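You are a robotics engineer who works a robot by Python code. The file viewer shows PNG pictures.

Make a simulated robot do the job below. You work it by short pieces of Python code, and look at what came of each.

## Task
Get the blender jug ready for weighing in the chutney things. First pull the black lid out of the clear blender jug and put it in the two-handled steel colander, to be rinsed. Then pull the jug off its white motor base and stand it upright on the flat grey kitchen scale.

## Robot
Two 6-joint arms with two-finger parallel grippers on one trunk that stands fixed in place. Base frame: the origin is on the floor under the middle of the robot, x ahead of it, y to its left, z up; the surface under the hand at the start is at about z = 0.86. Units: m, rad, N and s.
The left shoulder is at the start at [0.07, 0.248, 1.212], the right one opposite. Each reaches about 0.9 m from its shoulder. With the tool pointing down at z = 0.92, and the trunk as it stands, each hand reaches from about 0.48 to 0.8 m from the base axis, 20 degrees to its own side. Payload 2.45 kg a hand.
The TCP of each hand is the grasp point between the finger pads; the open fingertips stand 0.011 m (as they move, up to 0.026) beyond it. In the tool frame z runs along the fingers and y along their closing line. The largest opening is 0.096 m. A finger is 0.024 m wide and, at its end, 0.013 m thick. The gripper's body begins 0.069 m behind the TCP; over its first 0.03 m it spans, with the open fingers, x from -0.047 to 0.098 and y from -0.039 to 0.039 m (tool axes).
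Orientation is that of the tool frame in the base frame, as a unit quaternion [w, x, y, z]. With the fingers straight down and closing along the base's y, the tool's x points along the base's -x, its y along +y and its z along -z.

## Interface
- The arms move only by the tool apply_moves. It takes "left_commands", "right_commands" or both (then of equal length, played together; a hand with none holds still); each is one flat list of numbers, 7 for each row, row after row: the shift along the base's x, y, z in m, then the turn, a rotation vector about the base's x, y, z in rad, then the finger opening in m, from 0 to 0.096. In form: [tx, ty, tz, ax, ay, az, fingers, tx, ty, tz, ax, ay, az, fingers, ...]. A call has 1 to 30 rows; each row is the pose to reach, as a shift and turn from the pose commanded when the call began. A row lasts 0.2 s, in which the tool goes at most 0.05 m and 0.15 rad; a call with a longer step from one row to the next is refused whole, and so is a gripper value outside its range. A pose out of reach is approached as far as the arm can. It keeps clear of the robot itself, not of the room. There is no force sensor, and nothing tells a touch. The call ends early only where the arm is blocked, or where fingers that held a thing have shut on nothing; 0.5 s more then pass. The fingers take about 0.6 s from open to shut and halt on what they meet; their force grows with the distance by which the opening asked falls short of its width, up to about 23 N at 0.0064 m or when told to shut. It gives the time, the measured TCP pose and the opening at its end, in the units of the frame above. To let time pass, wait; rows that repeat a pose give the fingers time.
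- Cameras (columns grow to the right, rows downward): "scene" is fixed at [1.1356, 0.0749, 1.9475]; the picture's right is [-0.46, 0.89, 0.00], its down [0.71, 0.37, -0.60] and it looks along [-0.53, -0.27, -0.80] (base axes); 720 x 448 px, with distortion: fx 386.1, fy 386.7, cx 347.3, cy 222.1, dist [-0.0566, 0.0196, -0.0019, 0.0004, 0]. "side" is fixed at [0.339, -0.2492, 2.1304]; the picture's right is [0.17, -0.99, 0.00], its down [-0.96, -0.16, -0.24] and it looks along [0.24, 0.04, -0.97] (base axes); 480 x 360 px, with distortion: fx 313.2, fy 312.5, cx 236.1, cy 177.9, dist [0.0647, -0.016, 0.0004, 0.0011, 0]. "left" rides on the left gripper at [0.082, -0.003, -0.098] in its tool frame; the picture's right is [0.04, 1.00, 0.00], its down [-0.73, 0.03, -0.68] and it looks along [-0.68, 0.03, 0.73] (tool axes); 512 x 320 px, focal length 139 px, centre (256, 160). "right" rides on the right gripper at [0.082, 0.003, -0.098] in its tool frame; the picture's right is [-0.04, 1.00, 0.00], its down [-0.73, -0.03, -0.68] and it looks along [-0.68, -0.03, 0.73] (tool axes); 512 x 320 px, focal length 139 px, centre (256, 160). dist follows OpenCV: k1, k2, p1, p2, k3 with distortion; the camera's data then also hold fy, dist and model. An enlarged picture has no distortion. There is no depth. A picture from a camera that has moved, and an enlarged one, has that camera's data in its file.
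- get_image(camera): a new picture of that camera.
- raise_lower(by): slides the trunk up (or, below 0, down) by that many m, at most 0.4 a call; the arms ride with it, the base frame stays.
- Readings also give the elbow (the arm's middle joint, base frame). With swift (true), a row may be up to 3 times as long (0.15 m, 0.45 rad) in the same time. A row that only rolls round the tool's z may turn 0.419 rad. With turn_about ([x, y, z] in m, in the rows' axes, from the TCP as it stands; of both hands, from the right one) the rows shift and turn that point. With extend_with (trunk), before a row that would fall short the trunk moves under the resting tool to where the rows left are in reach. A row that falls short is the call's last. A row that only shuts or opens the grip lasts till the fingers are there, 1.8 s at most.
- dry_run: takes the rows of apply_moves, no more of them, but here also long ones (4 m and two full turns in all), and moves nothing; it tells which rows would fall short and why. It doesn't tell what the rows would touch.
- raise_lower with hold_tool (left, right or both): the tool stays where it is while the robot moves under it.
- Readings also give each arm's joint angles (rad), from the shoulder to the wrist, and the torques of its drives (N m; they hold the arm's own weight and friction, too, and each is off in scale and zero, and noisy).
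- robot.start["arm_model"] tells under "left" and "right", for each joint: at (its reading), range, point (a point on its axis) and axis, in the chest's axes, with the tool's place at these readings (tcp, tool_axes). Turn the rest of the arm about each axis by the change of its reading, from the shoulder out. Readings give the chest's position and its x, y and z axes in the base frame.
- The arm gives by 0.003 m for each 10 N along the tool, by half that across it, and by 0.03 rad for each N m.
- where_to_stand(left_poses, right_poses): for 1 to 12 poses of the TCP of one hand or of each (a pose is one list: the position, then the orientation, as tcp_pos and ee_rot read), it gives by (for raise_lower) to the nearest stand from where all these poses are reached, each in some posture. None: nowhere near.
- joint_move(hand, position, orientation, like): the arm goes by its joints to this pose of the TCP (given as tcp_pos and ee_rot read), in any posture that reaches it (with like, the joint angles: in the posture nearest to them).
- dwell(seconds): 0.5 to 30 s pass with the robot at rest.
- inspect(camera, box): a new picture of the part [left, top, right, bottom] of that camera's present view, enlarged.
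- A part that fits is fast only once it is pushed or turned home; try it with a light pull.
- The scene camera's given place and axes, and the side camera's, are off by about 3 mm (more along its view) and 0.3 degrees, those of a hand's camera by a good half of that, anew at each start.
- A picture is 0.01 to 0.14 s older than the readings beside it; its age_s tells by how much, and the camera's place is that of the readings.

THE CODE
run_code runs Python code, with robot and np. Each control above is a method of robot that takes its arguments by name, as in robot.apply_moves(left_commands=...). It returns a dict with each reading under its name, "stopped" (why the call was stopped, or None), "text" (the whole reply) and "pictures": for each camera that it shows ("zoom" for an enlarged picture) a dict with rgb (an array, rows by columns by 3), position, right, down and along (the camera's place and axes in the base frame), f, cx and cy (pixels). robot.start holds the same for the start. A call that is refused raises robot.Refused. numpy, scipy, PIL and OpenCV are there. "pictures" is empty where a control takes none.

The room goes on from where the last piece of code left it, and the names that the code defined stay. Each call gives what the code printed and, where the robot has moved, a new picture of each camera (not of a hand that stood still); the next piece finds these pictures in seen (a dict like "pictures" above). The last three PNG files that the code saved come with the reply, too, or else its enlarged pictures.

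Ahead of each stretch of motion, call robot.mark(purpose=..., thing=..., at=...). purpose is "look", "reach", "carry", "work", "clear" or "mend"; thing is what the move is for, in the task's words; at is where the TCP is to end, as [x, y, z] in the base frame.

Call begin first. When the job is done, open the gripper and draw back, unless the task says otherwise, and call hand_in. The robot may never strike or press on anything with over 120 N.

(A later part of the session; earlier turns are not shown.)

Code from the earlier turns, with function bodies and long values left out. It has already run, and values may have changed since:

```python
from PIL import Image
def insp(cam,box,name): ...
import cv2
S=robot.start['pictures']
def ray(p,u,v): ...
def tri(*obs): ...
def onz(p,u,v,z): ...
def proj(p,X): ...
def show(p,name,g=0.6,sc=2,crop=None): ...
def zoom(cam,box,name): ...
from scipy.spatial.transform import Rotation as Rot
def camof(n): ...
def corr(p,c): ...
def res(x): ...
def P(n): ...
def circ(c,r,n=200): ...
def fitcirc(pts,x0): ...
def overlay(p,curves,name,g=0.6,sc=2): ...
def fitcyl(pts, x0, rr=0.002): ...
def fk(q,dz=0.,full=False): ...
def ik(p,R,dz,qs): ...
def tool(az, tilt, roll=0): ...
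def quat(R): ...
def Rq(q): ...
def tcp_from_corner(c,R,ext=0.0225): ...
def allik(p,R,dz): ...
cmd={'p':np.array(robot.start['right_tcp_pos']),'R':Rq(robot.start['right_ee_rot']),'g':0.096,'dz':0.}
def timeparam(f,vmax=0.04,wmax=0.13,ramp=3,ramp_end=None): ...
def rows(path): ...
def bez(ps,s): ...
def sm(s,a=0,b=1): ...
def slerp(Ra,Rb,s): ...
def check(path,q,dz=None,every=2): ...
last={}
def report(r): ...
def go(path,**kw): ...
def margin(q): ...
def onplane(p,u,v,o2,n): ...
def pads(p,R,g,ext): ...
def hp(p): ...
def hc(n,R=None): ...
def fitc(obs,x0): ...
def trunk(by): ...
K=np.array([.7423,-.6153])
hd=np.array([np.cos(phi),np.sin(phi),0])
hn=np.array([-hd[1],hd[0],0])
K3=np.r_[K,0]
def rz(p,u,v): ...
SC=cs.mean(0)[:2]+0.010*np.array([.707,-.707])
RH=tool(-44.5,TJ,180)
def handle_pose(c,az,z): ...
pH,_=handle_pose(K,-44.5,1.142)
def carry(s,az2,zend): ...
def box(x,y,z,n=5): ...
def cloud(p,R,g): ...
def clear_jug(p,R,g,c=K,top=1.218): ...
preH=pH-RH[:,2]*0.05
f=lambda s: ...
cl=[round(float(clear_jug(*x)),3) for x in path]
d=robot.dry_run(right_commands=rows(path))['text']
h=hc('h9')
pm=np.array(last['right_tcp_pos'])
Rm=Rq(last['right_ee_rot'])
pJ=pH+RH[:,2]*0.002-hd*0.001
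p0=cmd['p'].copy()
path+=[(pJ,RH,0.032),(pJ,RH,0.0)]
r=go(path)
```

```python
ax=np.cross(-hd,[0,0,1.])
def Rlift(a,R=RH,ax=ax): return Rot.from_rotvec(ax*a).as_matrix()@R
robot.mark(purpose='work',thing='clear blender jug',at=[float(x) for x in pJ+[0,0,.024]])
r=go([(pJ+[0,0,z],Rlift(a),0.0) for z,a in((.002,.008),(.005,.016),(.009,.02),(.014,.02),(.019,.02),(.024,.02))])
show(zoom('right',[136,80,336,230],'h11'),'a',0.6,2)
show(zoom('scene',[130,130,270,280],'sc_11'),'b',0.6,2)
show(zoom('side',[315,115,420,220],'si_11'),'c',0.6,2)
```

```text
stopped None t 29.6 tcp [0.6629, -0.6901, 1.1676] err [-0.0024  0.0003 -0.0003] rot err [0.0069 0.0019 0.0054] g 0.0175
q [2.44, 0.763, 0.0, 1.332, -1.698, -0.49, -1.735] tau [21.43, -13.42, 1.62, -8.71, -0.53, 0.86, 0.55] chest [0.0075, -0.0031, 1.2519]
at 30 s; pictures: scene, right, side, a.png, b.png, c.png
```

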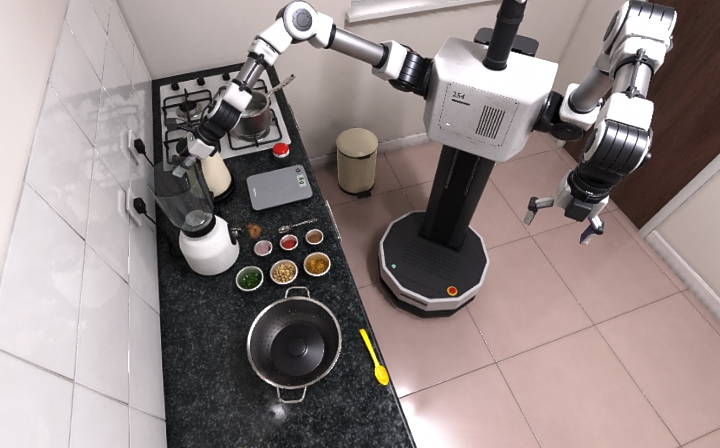

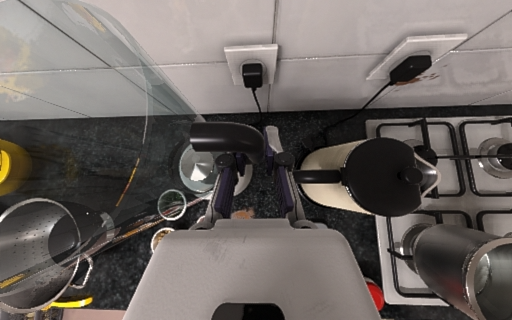

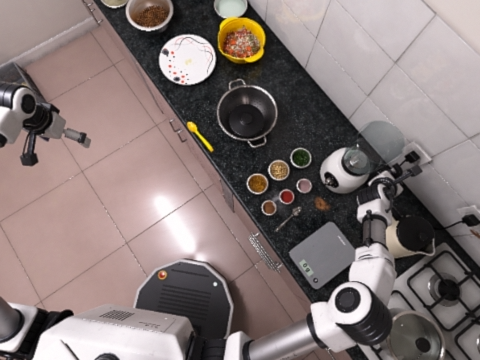

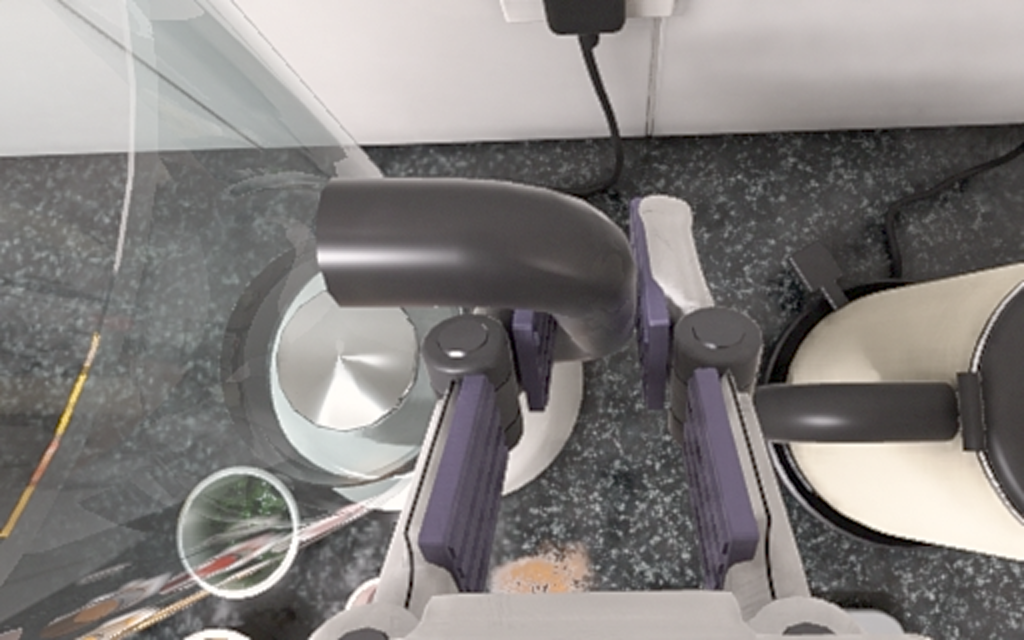

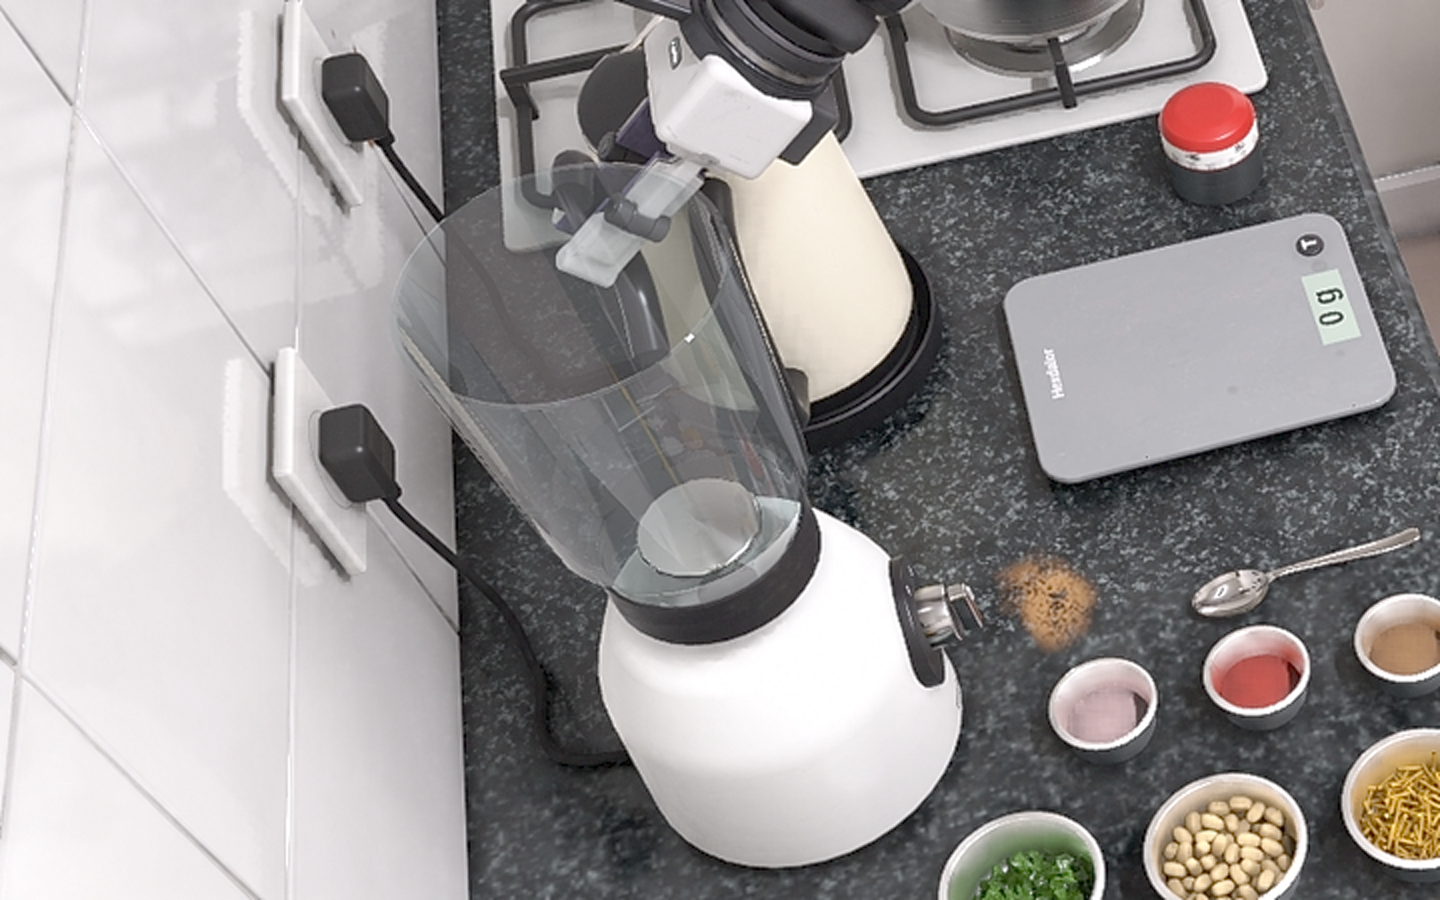

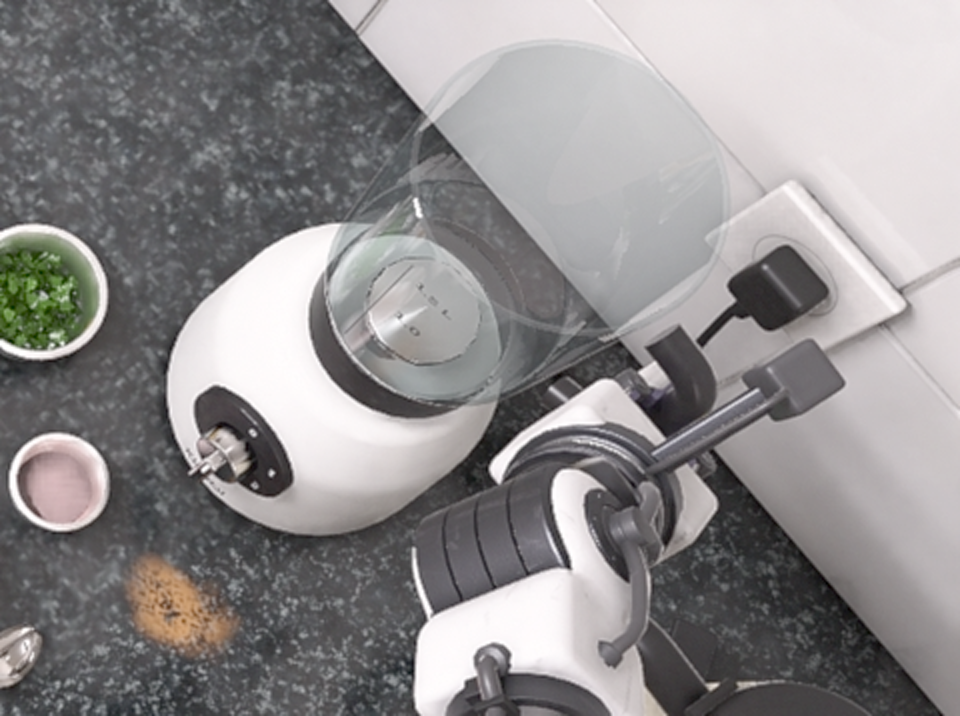

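```python
def pts2(n,l): return [(P(n),u/2,v/2) for u,v in l]
rim0=pts2('sc_10',[(415,340),(445,412),(530,436),(620,422),(703,371),(752,275),(630,196),(500,228),(445,270)])+pts2('si_10',[(540,60),(650,95),(707,210),(670,310),(570,351),(397,195),(440,98)])
rim1=pts2('sc_11',[(392,310),(430,388),(510,407),(605,392),(690,340),(738,240),(600,163),(445,218)])+pts2('si_11',[(560,38),(670,73),(730,190),(692,292),(590,333),(411,175),(455,78)])
print(fitc(rim0,[.74,-.61,1.21,.07]));print(fitc(rim1,[.74,-.61,1.23,.07]))
print(tri((hc('h10',RH),331/2,354/2),*pts2('sc_10',[(712,556)]),*pts2('si_10',[(407,319)])))
print(tri((hc('h11'),342/2,355/2),*pts2('sc_11',[(699,527)]),*pts2('si_11',[(424,311)])))
col0=pts2('sc_10',[(626,632),(660,662),(710,671),(770,654),(815,615),(832,570)])+pts2('si_10',[(295,325),(305,370),(340,407),(395,424),(430,418)])+[(P('r_h'),u/2,v/2) for u,v in[(470,205),(530,150),(610,131),(700,155),(770,215)]]
print('collar bottom',fitc(col0,[.74,-.61,1.01,.05]))
col1=pts2('sc_11',[(612,606),(645,635),(697,645),(760,627),(803,588),(821,542)])+pts2('si_11',[(309,316),(320,362),(355,400),(410,418),(445,412)])
print('collar bottom now',fitc(col1,[.74,-.61,1.03,.05]))
```

```text
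(array([ 0.741 , -0.6151,  1.2162,  0.0698]), array([-1.3,  0.6, -0.1,  0.3, -0.5,  2.1, -0.4, -0.1,  0.3, -0.5,  2.6,
       -0.3, -0.7, -0.2, -0.2, -1.7]))
(array([ 0.7423, -0.6141,  1.2372,  0.0702]), array([-1.1,  0.9,  0. ,  0.5,  0.1,  2.2, -0. ,  0.6, -1. ,  2.3, -0.1,
       -0.9, -1.1, -0.1, -2.3]))
(array([ 0.7416, -0.6152,  1.0378]), [0.0018, 0.001, 0.0009])
(array([ 0.7398, -0.6156,  1.06  ]), [0.0017, 0.0006, 0.0013])
collar bottom (array([ 0.7409, -0.6146,  1.0131,  0.0515]), array([ 0.5, -0.1,  0.1, -0. , -0.4,  0.1, -0.1,  1. ,  0.7,  0.2, -0.2,
       -0.7, -0.2,  0.7, -0.3, -1.3]))
collar bottom now (array([ 0.7395, -0.616 ,  1.0334,  0.0517]), array([ 0.3, -0.3,  0.2,  0.3, -0.8,  0.1, -0.2,  0.4,  0.4,  0.2, -0.5]))
at 30 s; pictures: none, as the robot has not moved
```

```python
off=np.r_[pJ[:2]-K,0]
def jugpose(c,dyaw,a):
    Rz=Rot.from_euler('z',dyaw,degrees=True).as_matrix()
    return np.array(c)+Rz@off,Rz@Rlift(a)
z0=cmd['p'][2];DY=-67.
def f(s):
    c=bez([[*K,z0],[*K,z0+.04],[*K,z0+.055],[.54,-.555,1.23],[*SC,1.17],[*SC,1.10],[*SC,1.036]],s)
    return (*jugpose(c,DY*sm(s,.1,.8),0.02+0.02*sm(s,0,.2)),0.0)
path=timeparam(f,vmax=0.024,wmax=0.085,ramp=3,ramp_end=4);print(len(path))
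q=check(path,np.array(last['right_joint angles']),every=1)
d=robot.dry_run(right_commands=rows(path))['text'];print(d)
if d.startswith('every row'):
    robot.mark(purpose='carry',thing='clear blender jug',at=[float(x) for x in jugpose([*SC,1.014],DY,0)[0]])
    r=go(path)
    show(zoom('right',[116,70,336,240],'h12'),'a',0.6,2)
    show(zoom('scene',[210,100,340,225],'sc_12'),'b',0.6,2)
    show(zoom('side',[275,205,395,305],'si_12'),'c',0.6,2)
```

```text
24
0 [ 0.665 -0.69   1.175] [ 2.42  0.75  0.    1.29 -1.65 -0.48 -1.77] 0.0 elb [ 0.28 -0.5   1.44] wr [ 0.55 -0.58  1.31]
1 [ 0.662 -0.69   1.188] [ 2.45  0.75  0.    1.3  -1.62 -0.5  -1.8 ] 0.0 elb [ 0.27 -0.5   1.44] wr [ 0.55 -0.58  1.32]
2 [ 0.647 -0.683  1.199] [ 2.52  0.77  0.    1.38 -1.69 -0.56 -1.72] 0.0 elb [ 0.25 -0.51  1.45] wr [ 0.53 -0.57  1.33]
3 [ 0.626 -0.674  1.205] [ 2.59  0.78  0.    1.48 -1.78 -0.67 -1.59] 0.0 elb [ 0.24 -0.51  1.46] wr [ 0.52 -0.55  1.34]
4 [ 0.604 -0.664  1.208] [ 2.64  0.79  0.    1.57 -1.84 -0.78 -1.48] 0.0 elb [ 0.22 -0.51  1.47] wr [ 0.51 -0.54  1.34]
5 [ 0.582 -0.654  1.209] [ 2.69  0.79  0.    1.65 -1.88 -0.88 -1.38] 0.0 elb [ 0.21 -0.52  1.48] wr [ 0.5  -0.52  1.34]
6 [ 0.561 -0.643  1.209] [ 2.72  0.8   0.    1.73 -1.9  -0.98 -1.29] 0.0 elb [ 0.21 -0.52  1.48] wr [ 0.49 -0.5   1.34]
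7 [ 0.539 -0.633  1.208] [ 2.75  0.8   0.    1.8  -1.9  -1.07 -1.21] 0.0 elb [ 0.2  -0.52  1.48] wr [ 0.47 -0.49  1.34]
8 [ 0.518 -0.622  1.206] [ 2.78  0.79  0.    1.87 -1.89 -1.16 -1.12] 0.0 elb [ 0.19 -0.52  1.49] wr [ 0.46 -0.47  1.34]
9 [ 0.497 -0.611  1.204] [ 2.8   0.79  0.    1.93 -1.87 -1.23 -1.03] 0.0 elb [ 0.19 -0.51  1.49] wr [ 0.46 -0.46  1.34]
10 [ 0.476 -0.6    1.2  ] [ 2.81  0.78  0.    1.98 -1.84 -1.3  -0.95] 0.0 elb [ 0.19 -0.51  1.49] wr [ 0.45 -0.44  1.33]
11 [ 0.455 -0.59   1.195] [ 2.81  0.77  0.    2.03 -1.8  -1.36 -0.86] 0.0 elb [ 0.19 -0.51  1.5 ] wr [ 0.44 -0.43  1.33]
12 [ 0.434 -0.579  1.189] [ 2.81  0.76  0.    2.08 -1.76 -1.42 -0.76] 0.0 elb [ 0.19 -0.51  1.5 ] wr [ 0.43 -0.42  1.32]
13 [ 0.414 -0.569  1.182] [ 2.81  0.75  0.    2.12 -1.72 -1.46 -0.67] 0.0 elb [ 0.19 -0.5   1.5 ] wr [ 0.42 -0.41  1.31]
14 [ 0.394 -0.559  1.173] [ 2.8   0.74  0.    2.17 -1.67 -1.49 -0.57] 0.0 elb [ 0.19 -0.5   1.5 ] wr [ 0.42 -0.4   1.31]
15 [ 0.375 -0.55   1.162] [ 2.78  0.74  0.    2.2  -1.64 -1.52 -0.47] 0.0 elb [ 0.2 -0.5  1.5] wr [ 0.41 -0.4   1.29]
16 [ 0.356 -0.543  1.147] [ 2.75  0.76  0.    2.24 -1.61 -1.54 -0.38] 0.0 elb [ 0.2  -0.51  1.49] wr [ 0.4  -0.39  1.28]
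17 [ 0.34  -0.539  1.13 ] [ 2.72  0.78  0.    2.27 -1.61 -1.56 -0.29] 0.0 elb [ 0.21 -0.51  1.48] wr [ 0.39 -0.39  1.26]
18 [ 0.327 -0.538  1.111] [ 2.69  0.83  0.    2.31 -1.65 -1.58 -0.23] 0.0 elb [ 0.21 -0.53  1.47] wr [ 0.38 -0.39  1.24]
19 [ 0.318 -0.538  1.089] [ 2.64  0.87  0.    2.33 -1.71 -1.59 -0.17] 0.0 elb [ 0.21 -0.54  1.45] wr [ 0.37 -0.39  1.22]
20 [ 0.313 -0.539  1.068] [ 2.57  0.88  0.    2.33 -1.75 -1.56 -0.12] 0.0 elb [ 0.23 -0.54  1.44] wr [ 0.37 -0.39  1.2 ]
21 [ 0.312 -0.539  1.052] [ 2.51  0.87  0.    2.33 -1.78 -1.53 -0.08] 0.0 elb [ 0.24 -0.54  1.43] wr [ 0.37 -0.39  1.18]
22 [ 0.312 -0.539  1.041] [ 2.47  0.86  0.    2.32 -1.79 -1.51 -0.06] 0.0 elb [ 0.25 -0.53  1.43] wr [ 0.37 -0.39  1.17]
23 [ 0.312 -0.539  1.036] [ 2.45  0.85  0.    2.32 -1.8  -1.49 -0.04] 0.0 elb [ 0.25 -0.53  1.42] wr [ 0.37 -0.39  1.17]
every row is in reach
stopped None t 35.5 tcp [0.3095, -0.5371, 1.036] err [-0.0025  0.002   0.    ] rot err [ 0.0091 -0.0028 -0.0011] g 0.0177
q [2.48, 0.878, 0.0, 2.346, -1.803, -1.518, -0.037] tau [12.69, -11.82, 1.7, -1.74, -0.55, -1.84, 0.51] chest [0.0044, -0.0034, 1.2507]
at 36 s; pictures: scene, right, side, a.png, b.png, c.png
```

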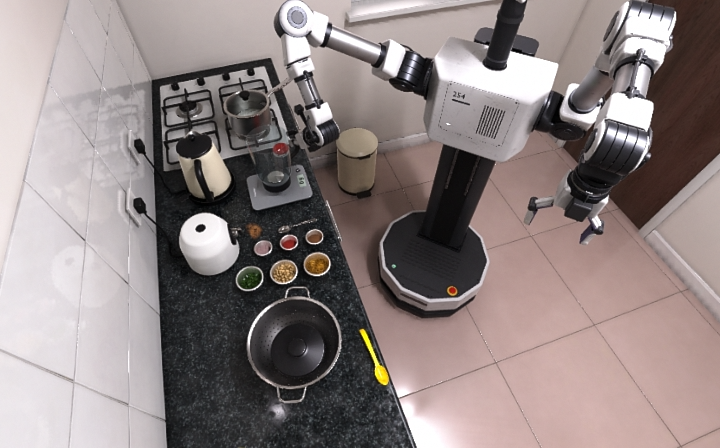

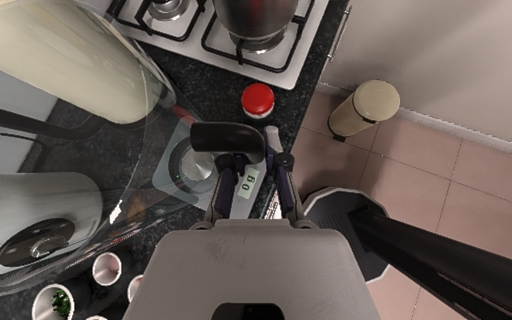

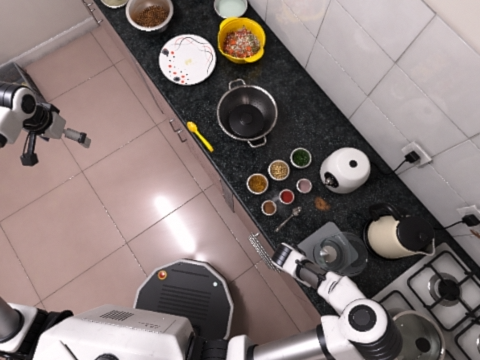

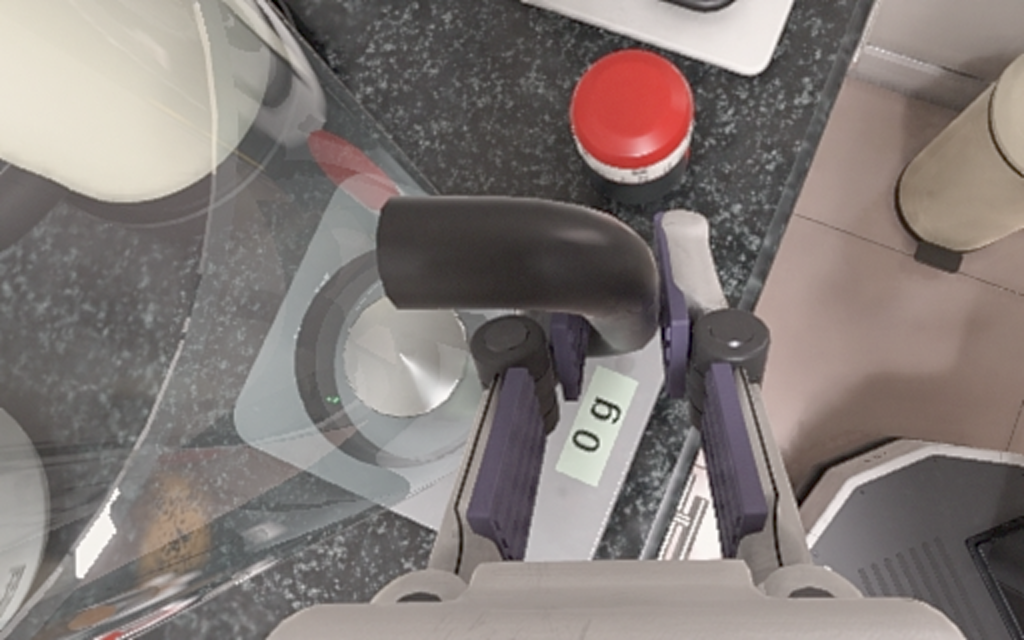

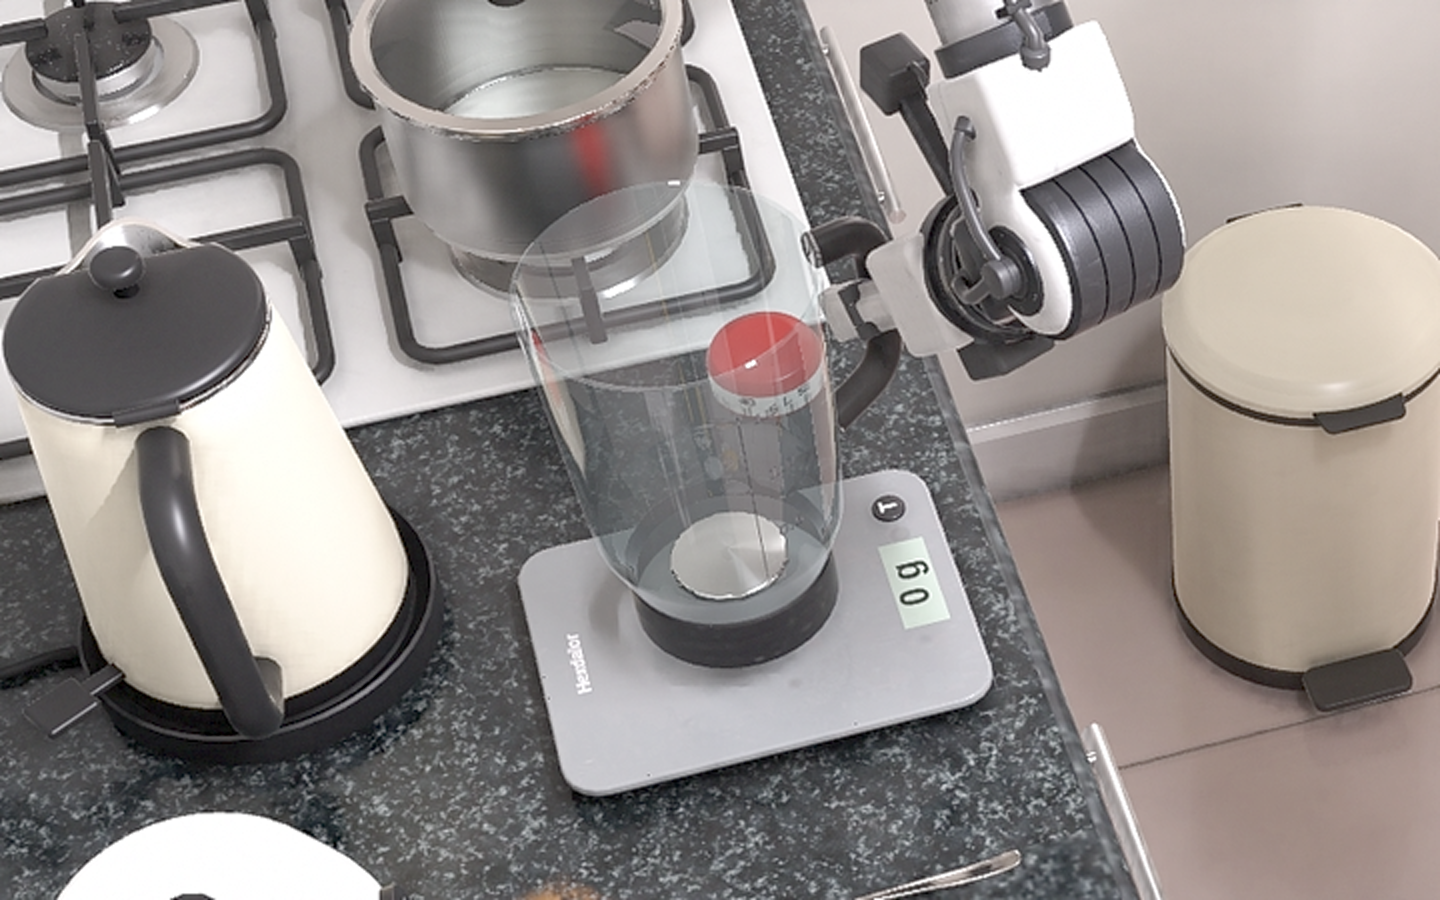

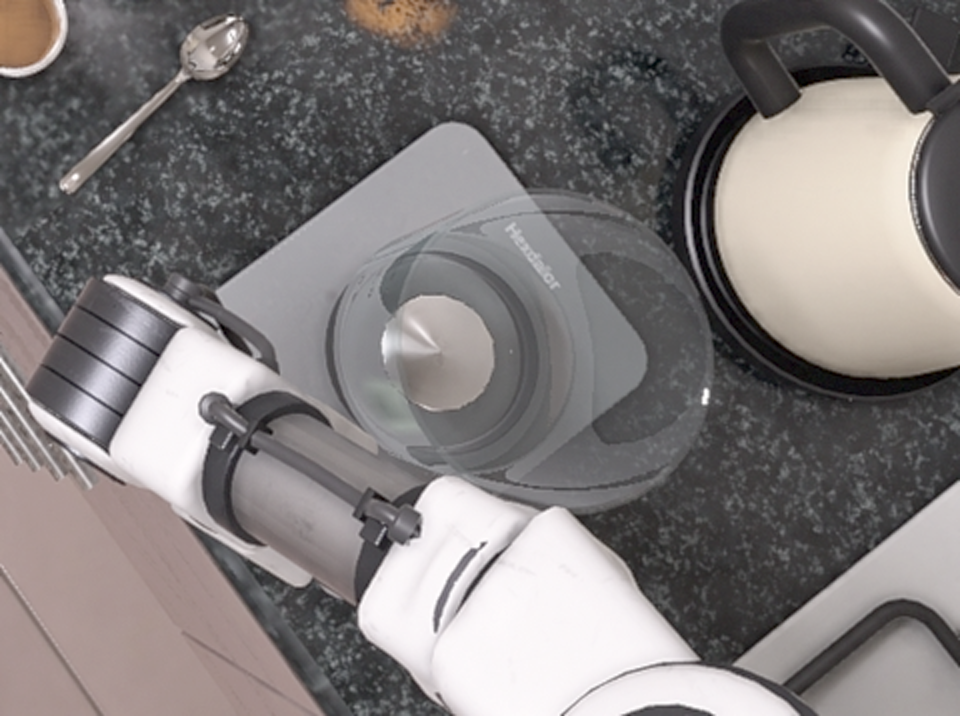

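```python
rim2=pts2('sc_12',[(512,290),(545,358),(640,391),(720,381),(753,366),(820,265),(780,203),(690,180),(590,196),(535,240)])+pts2('si_12',[(545,188),(660,235),(713,350),(709,400),(660,480),(570,513),(440,232)])
print(fitc(rim2,[.41,-.58,1.1,.07]))
print(tri((hc('h12'),402/2,353/2),*pts2('sc_12',[(730,553)]),*pts2('si_12',[(440,353)])))
col2=pts2('sc_12',[(636,615),(665,652),(725,668),(785,654),(825,622),(839,585)])+pts2('si_12',[(326,345),(336,305),(336,392)])
print(fitc(col2,[.41,-.58,.9,.05]))
print('scale',tri((hc('h12'),555/2,470/2),(P('sc_scale'),438,236),(P('si_scale'),161,206)),tri((hc('h12'),598/2,488/2),(P('sc_scale'),469,229),(P('si_scale'),143,219)))
```

```text
(array([ 0.4069, -0.5806,  1.1103,  0.0696]), array([-0.9, -1. ,  0.7,  1.5,  0.7, -1.2,  0.4, -0.2,  2.4, -0.5, -0.3,
        0.9, -0.1, -0.4, -0.4, -0.3, -1.3]))
(array([ 0.4063, -0.5789,  0.9344]), [0.0008, 0.0005, 0.0013])
(array([ 0.4057, -0.5802,  0.9049,  0.0516]), array([-0.1,  0.1,  0.2, -0.2, -0. ,  0.4, -0. , -0.1, -0.3]))
scale (array([ 0.373 , -0.5016,  0.8839]), [0.0006, 0.0003, 0.0008]) (array([ 0.3564, -0.4849,  0.8836]), [0.0009, 0.0003, 0.0007])
at 36 s; pictures: none, as the robot has not moved
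```

```python
S2=SC+[0.002,0]
path=[(*jugpose([*(SC+(S2-SC)*min(1,(i+1)/3)),z],DY,a),0.0) for i,(z,a) in enumerate([(1.031,.04),(1.025,.04),(1.020,.04),(1.0165,.038),(1.014,.032),(1.0125,.022)])]
r=go(path)
show(zoom('right',[116,70,336,240],'h13'),'a',0.6,2)
show(zoom('scene',[210,100,340,225],'sc_13'),'b',0.6,2)
```

```text
stopped None t 37.3 tcp [0.311, -0.537, 1.0144] err [-0.003   0.0021  0.0019] rot err [-0.0019 -0.0085  0.0002] g 0.0175
q [2.379, 0.827, 0.0, 2.313, -1.817, -1.443, 0.009] tau [13.56, -9.26, 2.16, -1.66, -0.31, -1.7, 0.29] chest [0.0044, -0.0029, 1.2507]
at 37 s; pictures: scene, right, side, a.png, b.png
```

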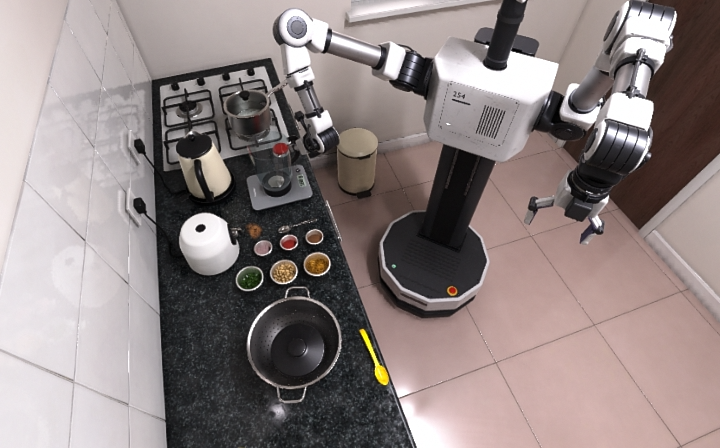

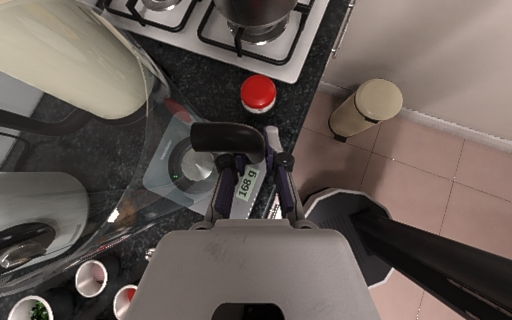

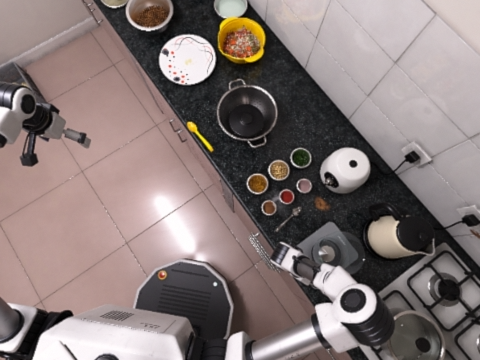

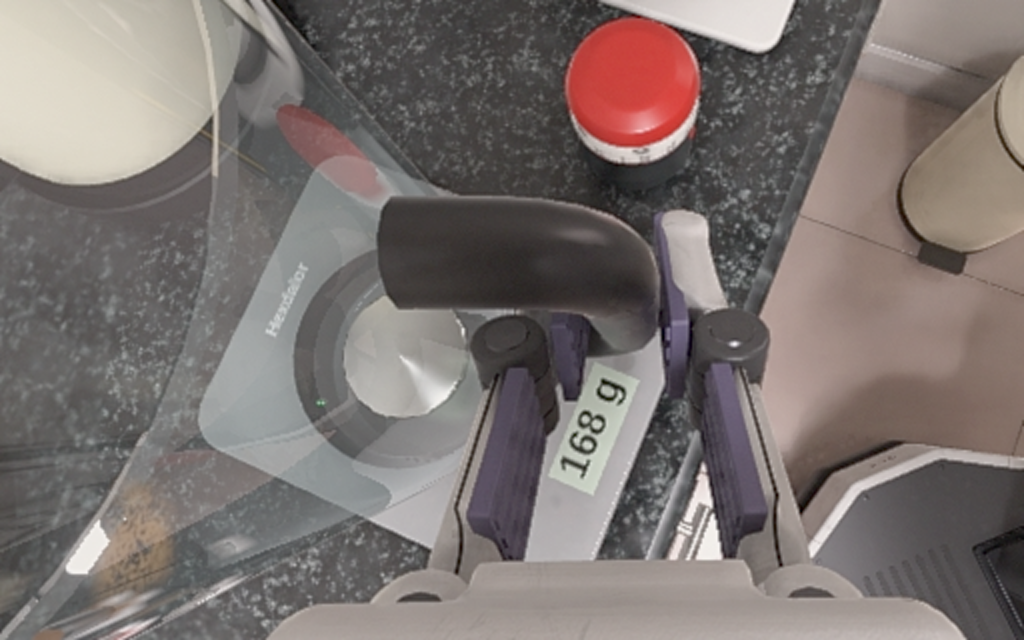

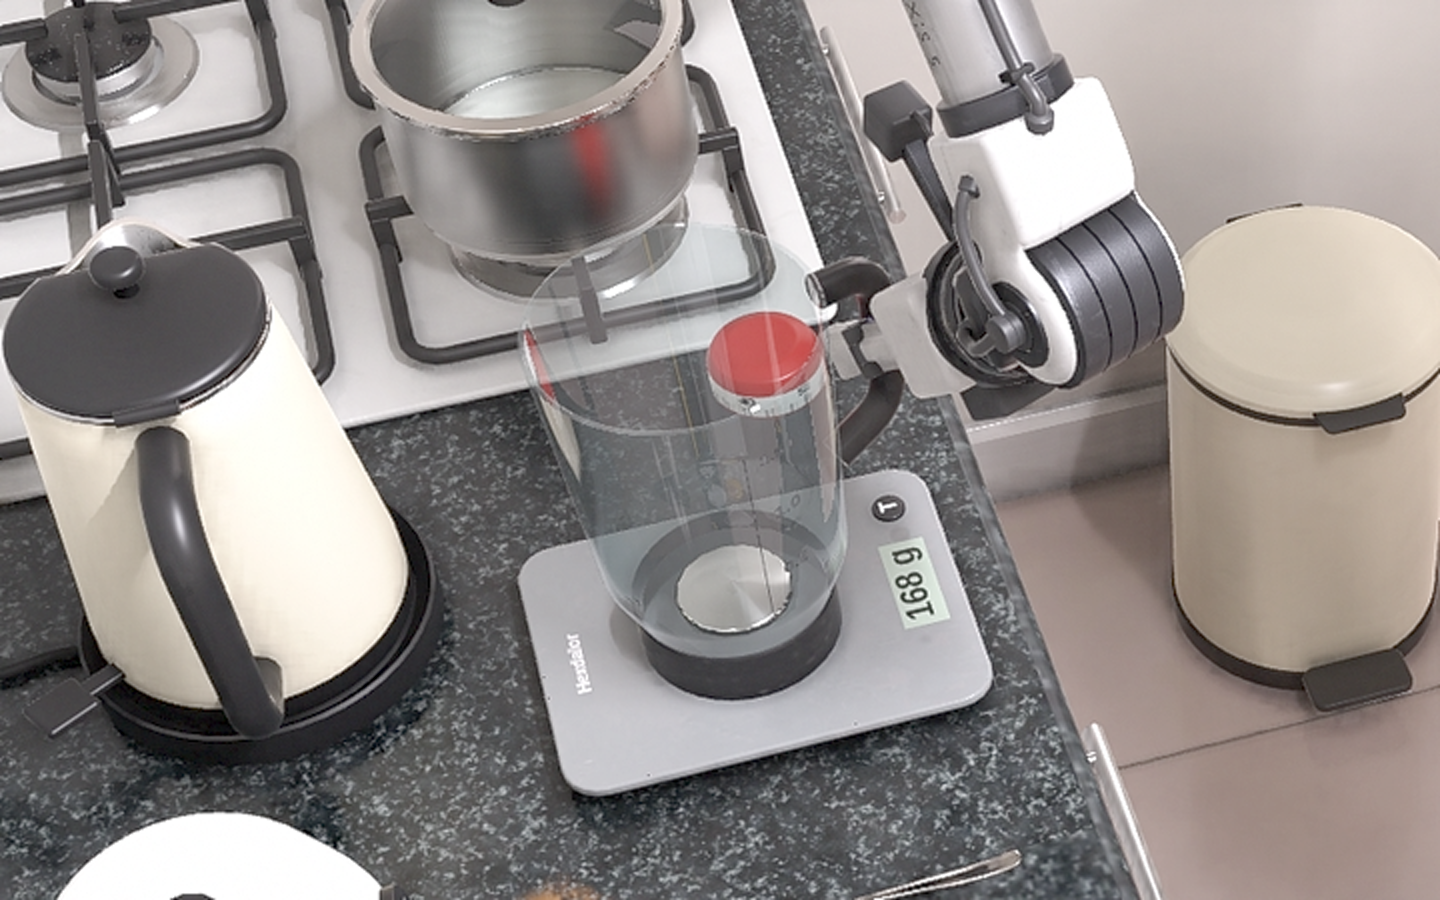

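```python
pe,Re=jugpose([*S2,1.011],DY,0.010)
r=go([(pe,Re,0.0)])
robot.mark(purpose='clear',thing='clear blender jug',at=[float(x) for x in pe-Re[:,2]*0.13])
r=go([(pe,Re,0.034)])
show(zoom('right',[116,70,336,240],'h14'),'a',0.6,2)
show(zoom('scene',[210,100,340,225],'sc_14'),'b',0.6,2)
f=lambda s:(pe-Re[:,2]*0.13*s,Re,0.034+0.046*sm(s,.5,1))
path=timeparam(f,vmax=0.03,ramp=2,ramp_end=2)
q=check(path,np.array(last['right_joint angles']),every=1)
print([round(float(clear_jug(*x,c=np.array([.409,-.58]),top=1.09)),3) for x in path])
print(robot.dry_run(right_commands=rows(path))['text'])
```

```text
stopped None t 38.0 tcp [0.3107, -0.5368, 1.0141] err [-0.0033  0.0023  0.0031] rot err [-0.0036 -0.0124 -0.0003] g 0.0175
q [2.377, 0.826, 0.0, 2.307, -1.812, -1.44, -0.002] tau [12.95, -8.68, 1.75, -1.3, -0.55, -1.3, 0.02] chest [0.0039, -0.0012, 1.2511]
stopped None t 38.6 tcp [0.3116, -0.5377, 1.0115] err [-0.0024  0.0014  0.0005] rot err [ 0.004   0.0003 -0.0004] g 0.0341
q [2.372, 0.824, 0.0, 2.299, -1.803, -1.435, -0.017] tau [12.12, -8.18, 1.98, -0.44, -0.16, -0.88, 0.03] chest [0.0042, -0.0012, 1.2512]
0 [ 0.317 -0.531  1.019] [ 2.36  0.76  0.    2.28 -1.76 -1.39 -0.02] 0.0 elb [ 0.28 -0.51  1.42] wr [ 0.37 -0.38  1.15]
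1 [ 0.324 -0.514  1.034] [ 2.38  0.66  0.    2.3  -1.68 -1.33 -0.01] 0.0 elb [ 0.3  -0.48  1.45] wr [ 0.38 -0.37  1.17]
2 [ 0.332 -0.493  1.053] [ 2.41  0.53  0.    2.31 -1.57 -1.26 -0.02] 0.0 elb [ 0.31 -0.44  1.47] wr [ 0.39 -0.34  1.19]
3 [ 0.34  -0.471  1.072] [ 2.45  0.41  0.    2.31 -1.46 -1.19 -0.05] 0.0 elb [ 0.31 -0.4   1.5 ] wr [ 0.4  -0.32  1.2 ]
4 [ 0.346 -0.455  1.087] [ 2.48  0.31  0.    2.31 -1.36 -1.14 -0.1 ] 0.0 elb [ 0.32 -0.36  1.51] wr [ 0.4  -0.31  1.22]
5 [ 0.35  -0.446  1.095] [ 2.49  0.26  0.    2.31 -1.31 -1.12 -0.13] 0.0 elb [ 0.31 -0.35  1.52] wr [ 0.41 -0.3   1.23]
[-0.006, 0.001, 0.006, 0.008, 0.013, 0.019]
every row is in reach
at 39 s; pictures: scene, right, side, a.png, b.png
```

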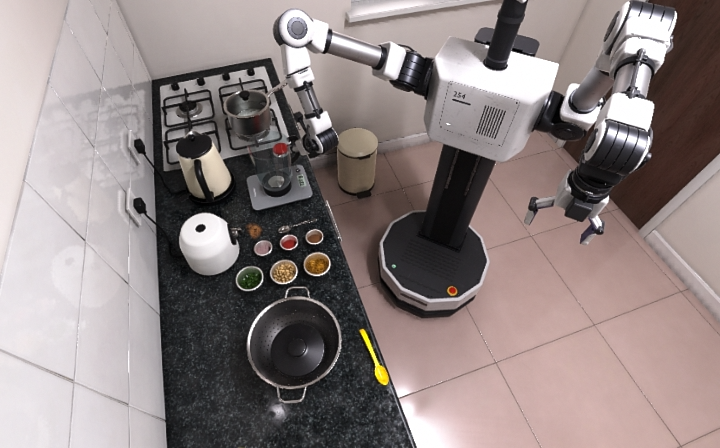

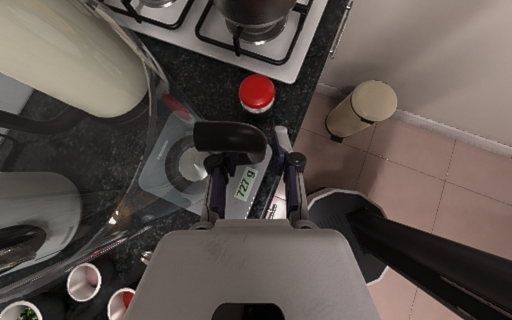

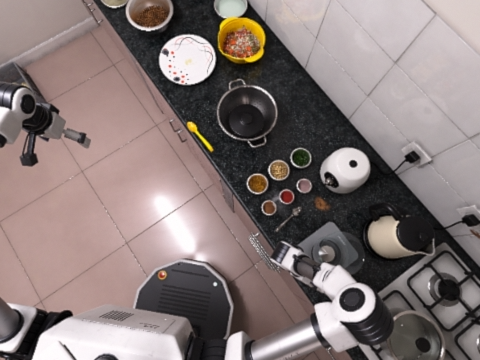

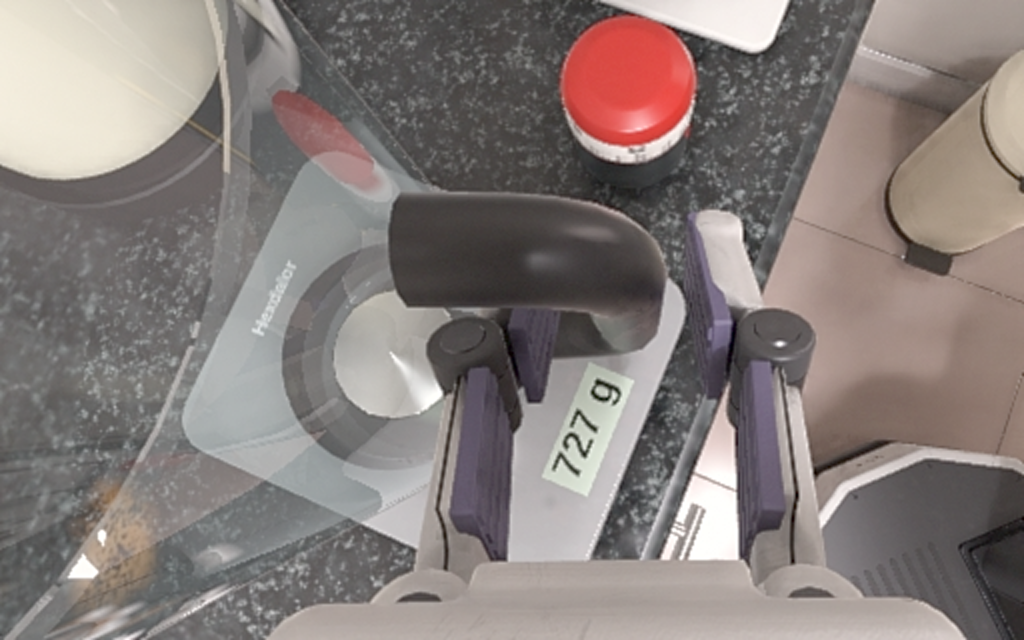

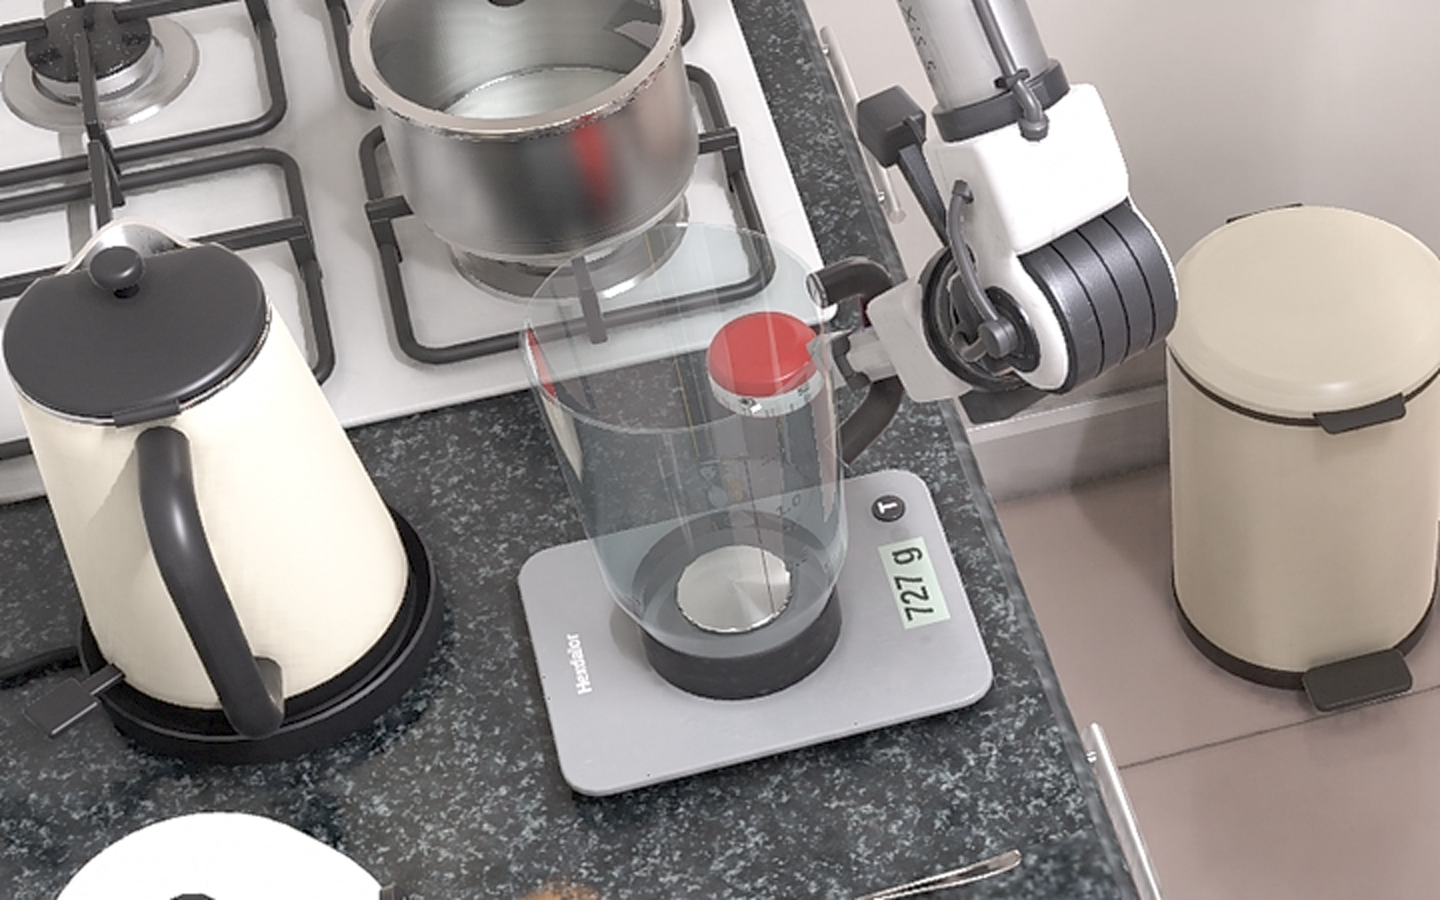

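```python
f=lambda s:(pe-Re[:,2]*0.18*s+Re[:,1]*(0.002*sm(s,0,.1)+0.015*sm(s,.3,1)),Re,0.034+0.056*sm(s,.55,1))
path=timeparam(f,vmax=0.032,ramp=2,ramp_end=2)
print([round(float(clear_jug(*x,c=np.array([.408,-.58]),top=1.087)),3) for x in path])
d=robot.dry_run(right_commands=rows(path))['text'];print(d)
if d.startswith('every row'):
    robot.mark(purpose='clear',thing='clear blender jug',at=[float(x) for x in path[-1][0]])
    r=go(path)
    show(zoom('scene',[150,110,400,410],'sc_15'),'a',0.8,2)
    show(zoom('scene',[210,100,340,225],'sc_16'),'b',0.7,1.5)
    now=robot.get_image(camera='scene')['pictures']['scene']['rgb']
    Image.fromarray(cv2.resize(np.hstack([S['scene']['rgb'][50:420,120:410],now[50:420,120:410]]),None,fx=2,fy=2)).save('c.png')
```

```text
[-0.005, 0.001, 0.007, 0.018, 0.031, 0.042, 0.057, 0.066]
every row is in reach
stopped None t 40.7 tcp [0.3445, -0.4025, 1.128] err [-0.0032  0.0017  0.0015] rot err [ 0.0023 -0.0052  0.0005] g 0.09
q [2.601, 0.035, 0.0, 2.353, -1.073, -0.997, -0.243] tau [13.71, -0.57, 1.54, -2.88, -0.26, -0.93, -0.17] chest [0.0038, 0.0, 1.2514]
at 41 s; pictures: scene, right, side, a.png, b.png, c.png
```

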